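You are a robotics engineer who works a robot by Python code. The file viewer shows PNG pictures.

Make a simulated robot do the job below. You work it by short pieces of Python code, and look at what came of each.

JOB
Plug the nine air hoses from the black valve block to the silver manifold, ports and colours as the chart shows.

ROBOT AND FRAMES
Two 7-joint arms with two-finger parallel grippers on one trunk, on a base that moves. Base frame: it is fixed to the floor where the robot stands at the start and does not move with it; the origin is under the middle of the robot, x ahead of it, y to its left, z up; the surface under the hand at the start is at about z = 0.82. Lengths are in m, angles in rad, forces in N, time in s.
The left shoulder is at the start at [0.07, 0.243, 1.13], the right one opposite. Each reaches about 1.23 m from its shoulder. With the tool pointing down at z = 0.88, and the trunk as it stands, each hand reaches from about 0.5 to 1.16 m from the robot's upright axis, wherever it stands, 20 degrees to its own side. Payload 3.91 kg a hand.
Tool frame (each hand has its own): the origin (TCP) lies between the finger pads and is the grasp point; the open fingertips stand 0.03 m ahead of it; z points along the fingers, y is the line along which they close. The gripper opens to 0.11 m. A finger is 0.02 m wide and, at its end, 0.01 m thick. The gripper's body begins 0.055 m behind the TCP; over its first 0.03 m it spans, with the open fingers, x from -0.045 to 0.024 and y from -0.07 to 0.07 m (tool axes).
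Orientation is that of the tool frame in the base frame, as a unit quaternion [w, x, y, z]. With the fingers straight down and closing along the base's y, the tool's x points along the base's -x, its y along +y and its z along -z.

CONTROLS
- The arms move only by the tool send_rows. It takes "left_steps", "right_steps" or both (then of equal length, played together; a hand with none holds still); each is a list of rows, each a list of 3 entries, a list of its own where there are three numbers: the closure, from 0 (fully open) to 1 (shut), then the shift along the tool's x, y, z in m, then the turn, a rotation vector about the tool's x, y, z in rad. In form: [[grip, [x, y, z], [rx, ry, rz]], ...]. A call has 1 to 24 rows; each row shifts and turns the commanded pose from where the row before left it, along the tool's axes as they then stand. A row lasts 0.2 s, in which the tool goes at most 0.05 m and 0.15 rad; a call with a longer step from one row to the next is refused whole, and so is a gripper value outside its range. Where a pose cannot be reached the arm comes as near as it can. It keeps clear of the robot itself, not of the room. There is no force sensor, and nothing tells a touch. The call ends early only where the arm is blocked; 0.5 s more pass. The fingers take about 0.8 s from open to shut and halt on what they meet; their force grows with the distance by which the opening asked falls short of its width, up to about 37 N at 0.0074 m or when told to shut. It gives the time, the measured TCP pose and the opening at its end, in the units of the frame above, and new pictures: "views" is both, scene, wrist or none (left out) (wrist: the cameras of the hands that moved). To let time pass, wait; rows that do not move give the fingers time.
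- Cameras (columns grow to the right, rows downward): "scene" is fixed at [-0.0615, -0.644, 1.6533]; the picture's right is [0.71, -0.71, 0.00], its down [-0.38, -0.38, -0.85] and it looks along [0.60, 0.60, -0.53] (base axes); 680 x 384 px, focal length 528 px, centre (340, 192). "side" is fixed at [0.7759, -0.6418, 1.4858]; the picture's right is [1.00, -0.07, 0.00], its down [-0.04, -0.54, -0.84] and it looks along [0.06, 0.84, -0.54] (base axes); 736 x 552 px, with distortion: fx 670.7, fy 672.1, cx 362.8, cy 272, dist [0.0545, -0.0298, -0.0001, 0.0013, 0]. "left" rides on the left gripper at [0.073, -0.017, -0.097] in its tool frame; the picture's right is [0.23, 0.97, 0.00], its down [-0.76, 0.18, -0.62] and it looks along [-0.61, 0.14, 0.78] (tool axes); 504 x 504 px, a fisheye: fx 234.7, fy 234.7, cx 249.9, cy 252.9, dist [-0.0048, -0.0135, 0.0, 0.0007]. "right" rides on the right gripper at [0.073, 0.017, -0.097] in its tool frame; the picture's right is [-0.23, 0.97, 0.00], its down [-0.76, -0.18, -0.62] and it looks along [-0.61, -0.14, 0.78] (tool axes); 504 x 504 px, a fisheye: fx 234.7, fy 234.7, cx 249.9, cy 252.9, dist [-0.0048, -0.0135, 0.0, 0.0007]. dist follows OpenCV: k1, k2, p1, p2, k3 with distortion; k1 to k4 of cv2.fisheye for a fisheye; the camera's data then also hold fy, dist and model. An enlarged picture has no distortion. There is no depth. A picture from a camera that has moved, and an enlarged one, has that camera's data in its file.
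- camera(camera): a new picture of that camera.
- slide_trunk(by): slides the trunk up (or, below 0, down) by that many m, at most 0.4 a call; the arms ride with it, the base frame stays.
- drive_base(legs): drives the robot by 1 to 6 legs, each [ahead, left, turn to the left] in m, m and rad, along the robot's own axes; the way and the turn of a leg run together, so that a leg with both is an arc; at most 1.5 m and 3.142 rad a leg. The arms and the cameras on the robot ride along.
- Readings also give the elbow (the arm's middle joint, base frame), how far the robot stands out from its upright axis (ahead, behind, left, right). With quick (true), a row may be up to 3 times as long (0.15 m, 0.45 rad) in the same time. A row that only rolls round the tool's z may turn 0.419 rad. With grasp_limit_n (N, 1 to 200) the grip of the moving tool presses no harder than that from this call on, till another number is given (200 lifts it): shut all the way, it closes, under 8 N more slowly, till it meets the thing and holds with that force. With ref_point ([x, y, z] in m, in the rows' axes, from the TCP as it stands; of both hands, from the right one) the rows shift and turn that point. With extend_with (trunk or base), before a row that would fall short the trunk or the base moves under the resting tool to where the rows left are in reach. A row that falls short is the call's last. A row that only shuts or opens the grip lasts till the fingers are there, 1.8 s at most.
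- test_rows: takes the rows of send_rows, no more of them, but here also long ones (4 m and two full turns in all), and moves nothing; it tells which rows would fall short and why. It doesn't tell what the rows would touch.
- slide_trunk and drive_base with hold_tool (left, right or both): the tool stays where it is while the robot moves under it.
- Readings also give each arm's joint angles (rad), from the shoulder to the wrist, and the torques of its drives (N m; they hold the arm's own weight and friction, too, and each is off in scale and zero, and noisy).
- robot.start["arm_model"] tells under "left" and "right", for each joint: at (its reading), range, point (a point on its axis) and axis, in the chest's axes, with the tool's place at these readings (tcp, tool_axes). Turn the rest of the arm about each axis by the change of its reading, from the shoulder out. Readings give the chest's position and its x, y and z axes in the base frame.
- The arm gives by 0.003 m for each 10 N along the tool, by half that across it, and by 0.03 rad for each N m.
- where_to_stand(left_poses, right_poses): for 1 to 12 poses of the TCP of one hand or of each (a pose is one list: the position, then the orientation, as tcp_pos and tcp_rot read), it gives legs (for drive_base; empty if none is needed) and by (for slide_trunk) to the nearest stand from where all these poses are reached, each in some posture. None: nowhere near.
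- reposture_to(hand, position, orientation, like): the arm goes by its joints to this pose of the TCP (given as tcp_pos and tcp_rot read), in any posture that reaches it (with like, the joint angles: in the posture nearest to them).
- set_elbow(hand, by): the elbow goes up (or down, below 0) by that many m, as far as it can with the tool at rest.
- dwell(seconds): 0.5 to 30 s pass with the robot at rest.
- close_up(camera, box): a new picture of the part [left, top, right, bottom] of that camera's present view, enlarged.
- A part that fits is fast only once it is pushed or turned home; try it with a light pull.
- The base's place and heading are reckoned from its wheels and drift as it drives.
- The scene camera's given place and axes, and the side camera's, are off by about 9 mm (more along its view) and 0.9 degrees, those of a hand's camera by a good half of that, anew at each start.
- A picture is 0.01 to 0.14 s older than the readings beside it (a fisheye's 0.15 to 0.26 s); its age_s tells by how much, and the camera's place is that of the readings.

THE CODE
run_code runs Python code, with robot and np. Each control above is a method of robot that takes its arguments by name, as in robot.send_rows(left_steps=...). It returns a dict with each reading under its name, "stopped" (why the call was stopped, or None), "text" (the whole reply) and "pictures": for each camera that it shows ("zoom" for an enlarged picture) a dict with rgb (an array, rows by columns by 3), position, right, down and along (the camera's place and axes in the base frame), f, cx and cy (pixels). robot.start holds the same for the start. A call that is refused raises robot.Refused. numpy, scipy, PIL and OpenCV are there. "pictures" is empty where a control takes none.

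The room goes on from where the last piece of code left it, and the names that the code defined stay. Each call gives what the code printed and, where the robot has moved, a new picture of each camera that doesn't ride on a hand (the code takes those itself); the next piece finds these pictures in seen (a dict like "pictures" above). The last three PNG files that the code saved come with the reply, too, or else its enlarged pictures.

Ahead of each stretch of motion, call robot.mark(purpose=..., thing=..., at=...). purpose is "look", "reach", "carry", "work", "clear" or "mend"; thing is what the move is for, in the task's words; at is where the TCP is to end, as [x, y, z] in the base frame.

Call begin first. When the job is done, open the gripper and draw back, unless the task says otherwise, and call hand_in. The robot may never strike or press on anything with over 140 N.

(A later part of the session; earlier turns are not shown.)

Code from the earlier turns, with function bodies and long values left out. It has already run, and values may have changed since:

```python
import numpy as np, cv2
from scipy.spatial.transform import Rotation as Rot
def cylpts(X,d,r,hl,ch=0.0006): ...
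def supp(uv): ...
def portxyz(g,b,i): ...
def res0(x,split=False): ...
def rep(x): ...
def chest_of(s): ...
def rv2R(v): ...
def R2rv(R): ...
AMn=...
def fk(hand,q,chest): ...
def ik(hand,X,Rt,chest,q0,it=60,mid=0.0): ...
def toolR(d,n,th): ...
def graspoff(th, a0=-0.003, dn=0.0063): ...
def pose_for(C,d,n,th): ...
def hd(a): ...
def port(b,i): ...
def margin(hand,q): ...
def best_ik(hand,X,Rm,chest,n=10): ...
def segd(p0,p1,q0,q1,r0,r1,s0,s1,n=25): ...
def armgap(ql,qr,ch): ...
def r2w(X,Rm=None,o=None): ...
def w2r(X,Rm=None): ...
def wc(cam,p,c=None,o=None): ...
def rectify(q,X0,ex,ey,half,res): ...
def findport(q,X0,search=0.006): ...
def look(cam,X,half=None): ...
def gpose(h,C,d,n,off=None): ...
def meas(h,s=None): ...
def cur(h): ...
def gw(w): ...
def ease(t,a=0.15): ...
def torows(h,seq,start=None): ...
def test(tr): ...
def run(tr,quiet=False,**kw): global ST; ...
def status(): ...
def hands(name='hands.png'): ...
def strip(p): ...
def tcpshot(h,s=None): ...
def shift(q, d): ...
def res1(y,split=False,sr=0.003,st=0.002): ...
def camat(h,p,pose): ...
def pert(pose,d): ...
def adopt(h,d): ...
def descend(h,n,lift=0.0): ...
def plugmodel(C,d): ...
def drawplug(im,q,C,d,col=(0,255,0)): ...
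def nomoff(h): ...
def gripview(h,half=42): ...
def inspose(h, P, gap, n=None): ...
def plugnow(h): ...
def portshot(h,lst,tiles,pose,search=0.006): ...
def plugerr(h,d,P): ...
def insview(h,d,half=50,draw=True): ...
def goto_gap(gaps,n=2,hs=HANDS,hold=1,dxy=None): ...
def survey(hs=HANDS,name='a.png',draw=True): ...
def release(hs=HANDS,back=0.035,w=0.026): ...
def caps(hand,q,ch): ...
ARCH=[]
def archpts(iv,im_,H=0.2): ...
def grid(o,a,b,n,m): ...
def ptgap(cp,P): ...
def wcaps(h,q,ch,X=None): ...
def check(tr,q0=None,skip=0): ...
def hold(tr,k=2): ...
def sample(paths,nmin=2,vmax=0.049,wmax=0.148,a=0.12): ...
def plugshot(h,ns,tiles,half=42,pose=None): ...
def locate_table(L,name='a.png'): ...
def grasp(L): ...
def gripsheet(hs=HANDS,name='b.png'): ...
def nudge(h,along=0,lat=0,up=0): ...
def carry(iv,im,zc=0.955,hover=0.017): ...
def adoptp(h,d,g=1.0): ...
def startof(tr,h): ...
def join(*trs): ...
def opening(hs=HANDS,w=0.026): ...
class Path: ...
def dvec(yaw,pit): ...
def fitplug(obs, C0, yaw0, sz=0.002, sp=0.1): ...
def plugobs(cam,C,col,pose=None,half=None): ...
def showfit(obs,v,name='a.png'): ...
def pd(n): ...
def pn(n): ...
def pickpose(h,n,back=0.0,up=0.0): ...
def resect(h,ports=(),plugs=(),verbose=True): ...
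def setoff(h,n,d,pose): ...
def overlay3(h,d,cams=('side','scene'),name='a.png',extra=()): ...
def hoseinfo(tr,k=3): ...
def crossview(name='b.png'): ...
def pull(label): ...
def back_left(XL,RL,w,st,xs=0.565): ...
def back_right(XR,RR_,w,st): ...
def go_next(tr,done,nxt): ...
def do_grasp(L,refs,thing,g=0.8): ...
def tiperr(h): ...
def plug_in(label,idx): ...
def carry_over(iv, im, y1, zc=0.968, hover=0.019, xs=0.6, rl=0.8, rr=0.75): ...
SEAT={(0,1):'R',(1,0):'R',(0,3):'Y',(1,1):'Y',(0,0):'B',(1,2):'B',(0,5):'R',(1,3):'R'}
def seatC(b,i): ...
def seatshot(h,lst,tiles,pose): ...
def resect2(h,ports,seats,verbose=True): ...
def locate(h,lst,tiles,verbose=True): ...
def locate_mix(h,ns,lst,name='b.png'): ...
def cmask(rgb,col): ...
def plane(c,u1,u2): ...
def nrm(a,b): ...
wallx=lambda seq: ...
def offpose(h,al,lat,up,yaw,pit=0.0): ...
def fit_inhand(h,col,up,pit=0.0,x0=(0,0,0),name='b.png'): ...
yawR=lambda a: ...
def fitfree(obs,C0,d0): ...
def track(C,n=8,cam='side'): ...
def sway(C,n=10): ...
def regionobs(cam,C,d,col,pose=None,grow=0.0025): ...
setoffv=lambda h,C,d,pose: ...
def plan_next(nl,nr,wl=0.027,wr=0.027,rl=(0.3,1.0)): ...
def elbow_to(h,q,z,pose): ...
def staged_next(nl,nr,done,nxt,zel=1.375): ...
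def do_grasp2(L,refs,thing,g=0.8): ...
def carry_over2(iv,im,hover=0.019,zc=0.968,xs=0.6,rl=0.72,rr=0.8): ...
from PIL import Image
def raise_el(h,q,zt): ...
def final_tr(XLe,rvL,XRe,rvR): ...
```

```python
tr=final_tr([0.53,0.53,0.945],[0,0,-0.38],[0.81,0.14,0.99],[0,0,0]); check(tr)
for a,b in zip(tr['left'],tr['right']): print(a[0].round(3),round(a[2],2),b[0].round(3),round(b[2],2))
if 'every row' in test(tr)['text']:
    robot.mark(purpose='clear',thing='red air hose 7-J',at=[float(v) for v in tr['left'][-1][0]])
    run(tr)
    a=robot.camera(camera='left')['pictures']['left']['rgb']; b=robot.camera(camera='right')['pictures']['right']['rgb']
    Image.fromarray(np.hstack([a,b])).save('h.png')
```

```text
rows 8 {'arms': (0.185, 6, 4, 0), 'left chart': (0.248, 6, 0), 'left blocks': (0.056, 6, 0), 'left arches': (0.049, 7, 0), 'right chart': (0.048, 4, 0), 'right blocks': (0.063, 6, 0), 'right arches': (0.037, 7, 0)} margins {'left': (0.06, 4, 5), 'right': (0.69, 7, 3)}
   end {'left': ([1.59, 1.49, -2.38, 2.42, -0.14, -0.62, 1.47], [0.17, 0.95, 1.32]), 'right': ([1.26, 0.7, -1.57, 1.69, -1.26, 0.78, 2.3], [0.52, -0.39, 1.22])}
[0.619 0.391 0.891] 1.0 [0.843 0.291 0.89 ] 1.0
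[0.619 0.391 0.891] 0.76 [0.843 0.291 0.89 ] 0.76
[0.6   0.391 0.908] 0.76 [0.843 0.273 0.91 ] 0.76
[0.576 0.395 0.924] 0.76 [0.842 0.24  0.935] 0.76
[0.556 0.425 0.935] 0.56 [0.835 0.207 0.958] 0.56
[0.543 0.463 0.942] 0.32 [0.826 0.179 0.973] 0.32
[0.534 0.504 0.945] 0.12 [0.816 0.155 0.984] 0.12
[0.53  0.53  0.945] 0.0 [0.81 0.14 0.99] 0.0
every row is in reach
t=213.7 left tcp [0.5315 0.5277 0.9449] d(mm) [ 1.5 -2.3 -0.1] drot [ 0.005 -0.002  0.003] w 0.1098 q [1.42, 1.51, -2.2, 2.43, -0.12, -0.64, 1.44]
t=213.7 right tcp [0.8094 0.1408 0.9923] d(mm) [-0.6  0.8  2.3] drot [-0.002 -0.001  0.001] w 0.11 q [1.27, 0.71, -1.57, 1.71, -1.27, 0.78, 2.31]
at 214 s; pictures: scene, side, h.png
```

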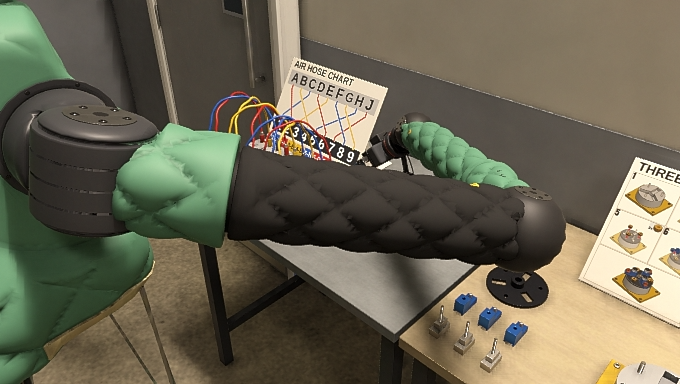

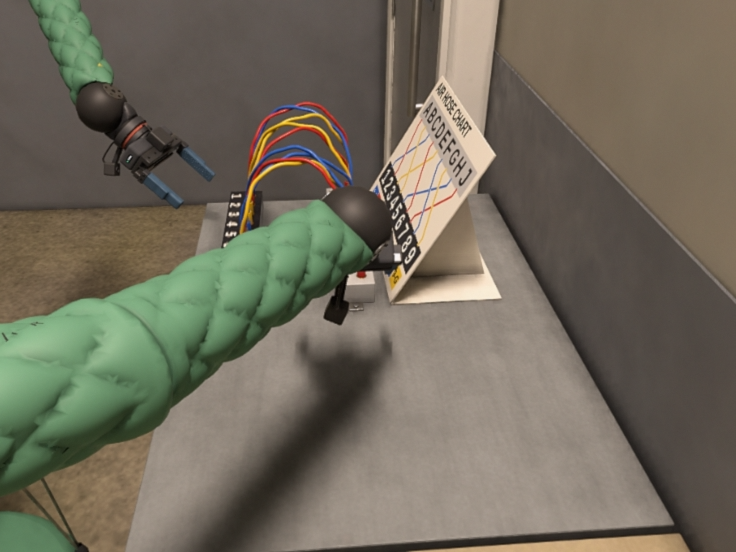

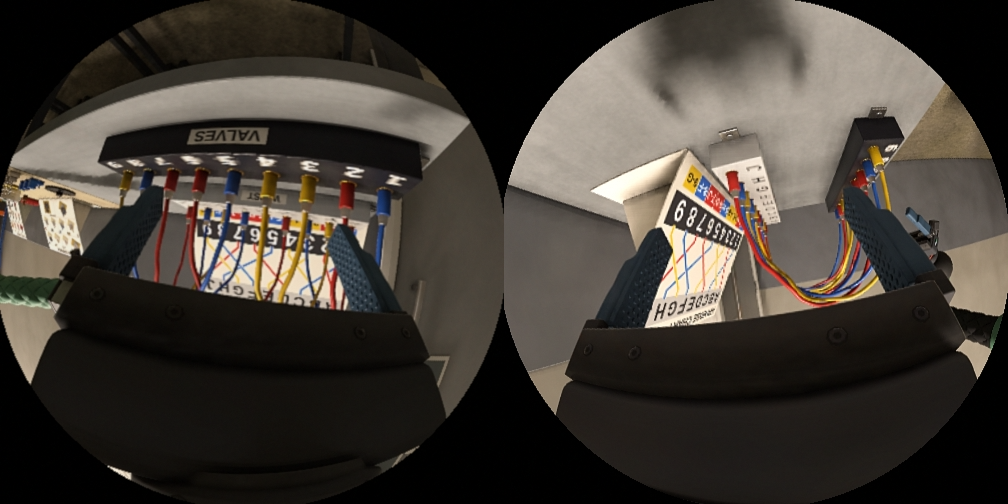

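```python
ST=robot.dwell(seconds=2)
def cu(c,b,rot=False):
    r=robot.close_up(camera=c,box=b)['pictures']['zoom']['rgb']; return r[::-1,::-1] if rot else r
a=[cu('left',[105,130,255,280],True),cu('left',[180,130,330,280],True),cu('left',[265,130,415,280],True)]
Image.fromarray(np.hstack(a[::-1])).save('v1.png')
b=[cu('right',[205,150,305,250],True),cu('right',[150,140,270,260],True),cu('right',[300,120,410,230],True)]
Image.fromarray(np.hstack(b)).save('v2.png')
c=cu('scene',[200,50,400,163]); Image.fromarray(c).resize((1360,768),Image.LANCZOS).save('v3.png')
```

```text
at 216 s; pictures: scene, side, v1.png, v2.png, v3.png
```

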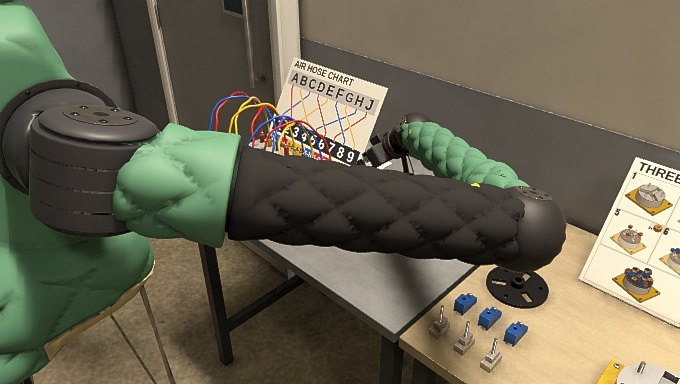

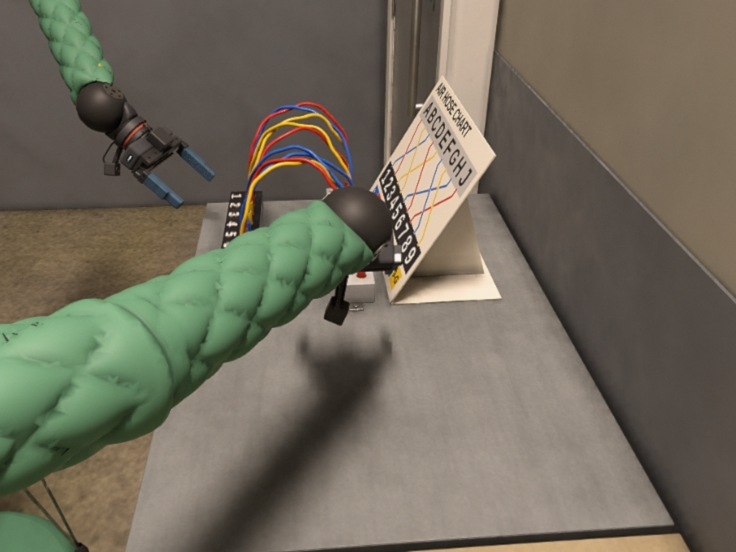

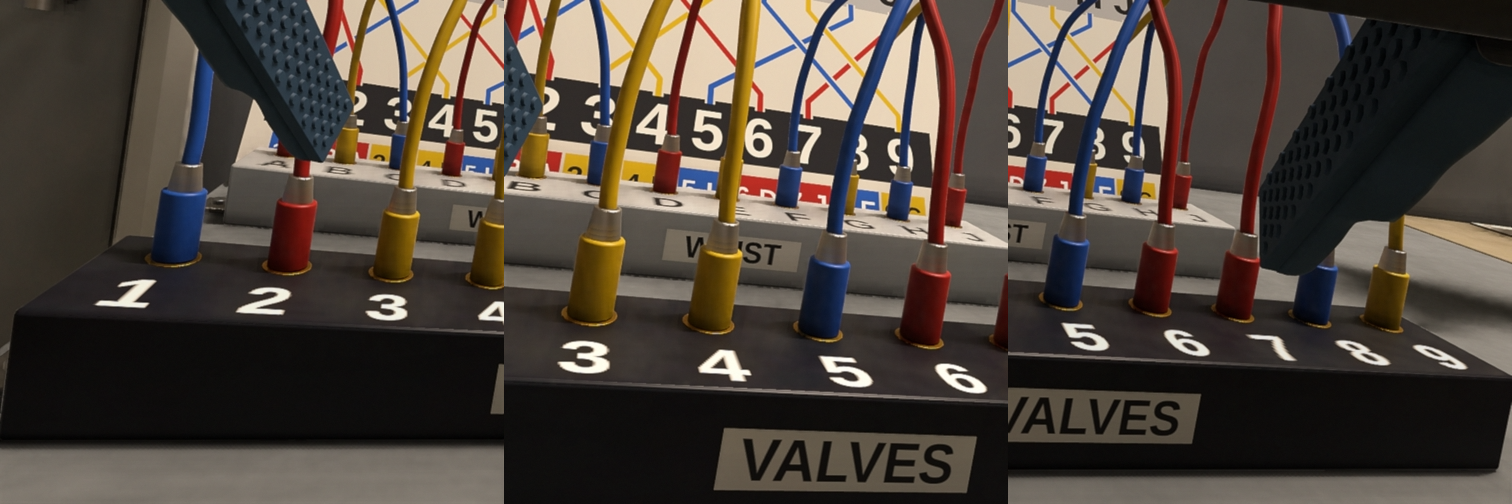

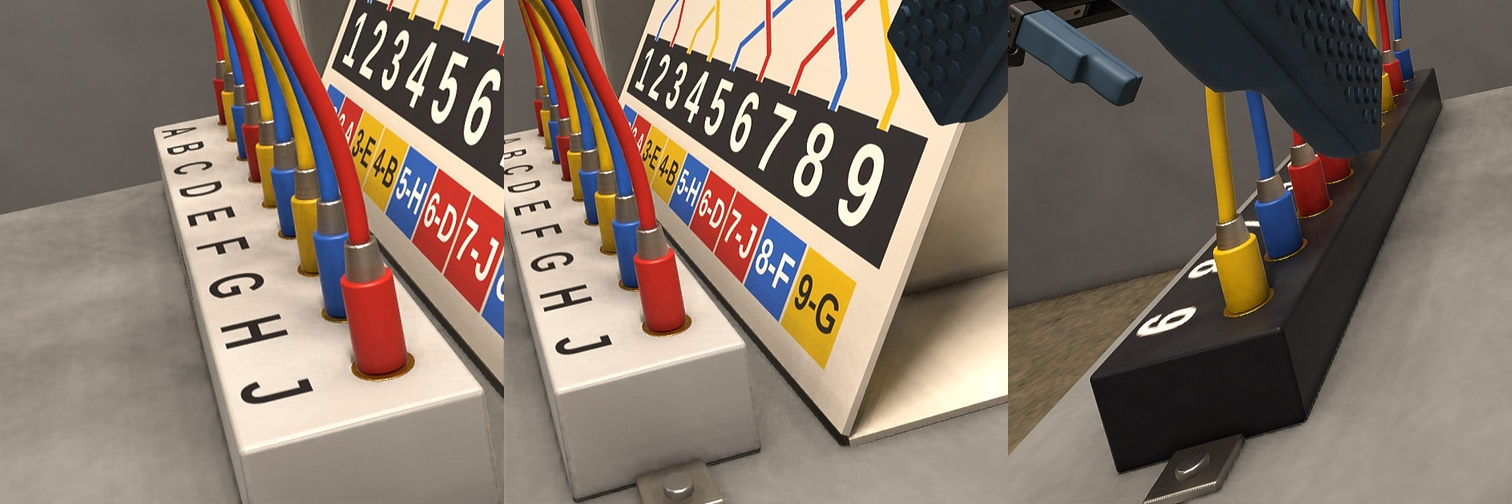

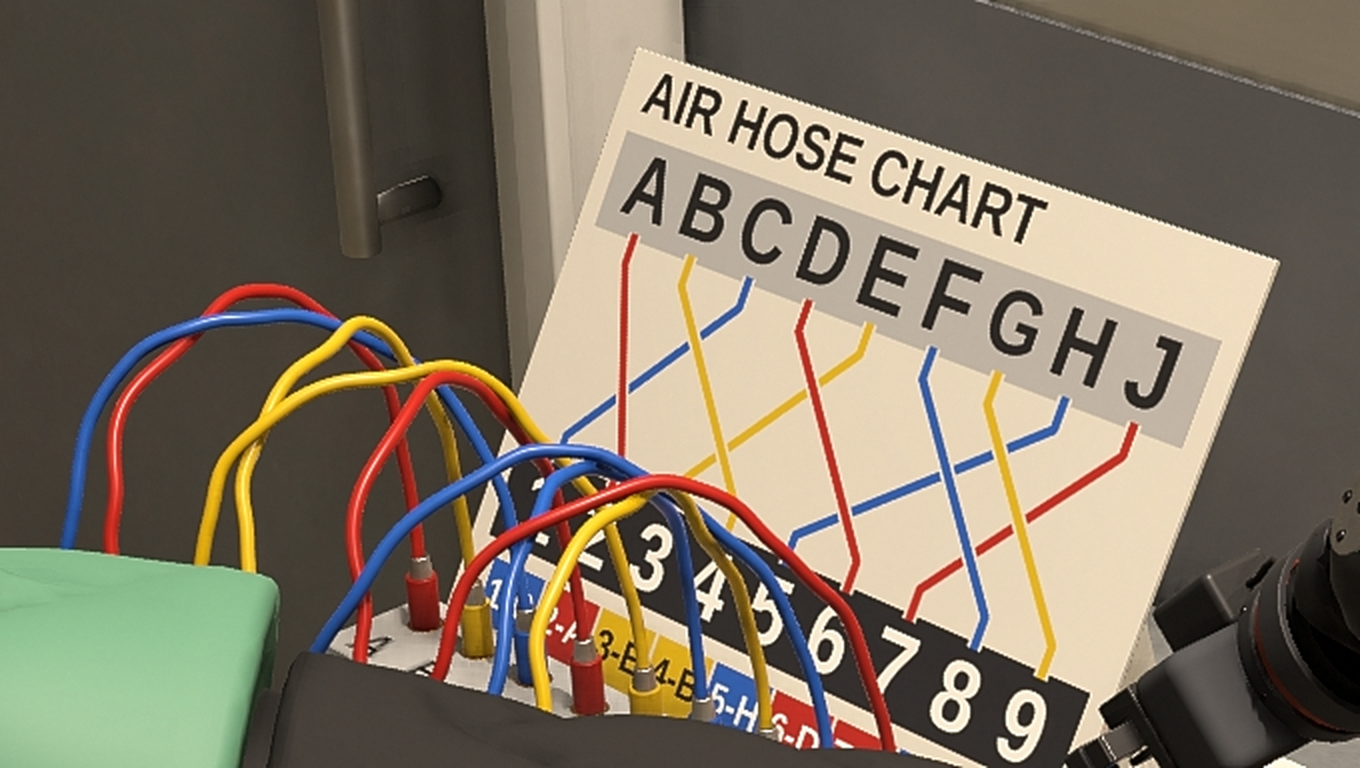

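Request:
hand_in()

```text
Handed in.
```

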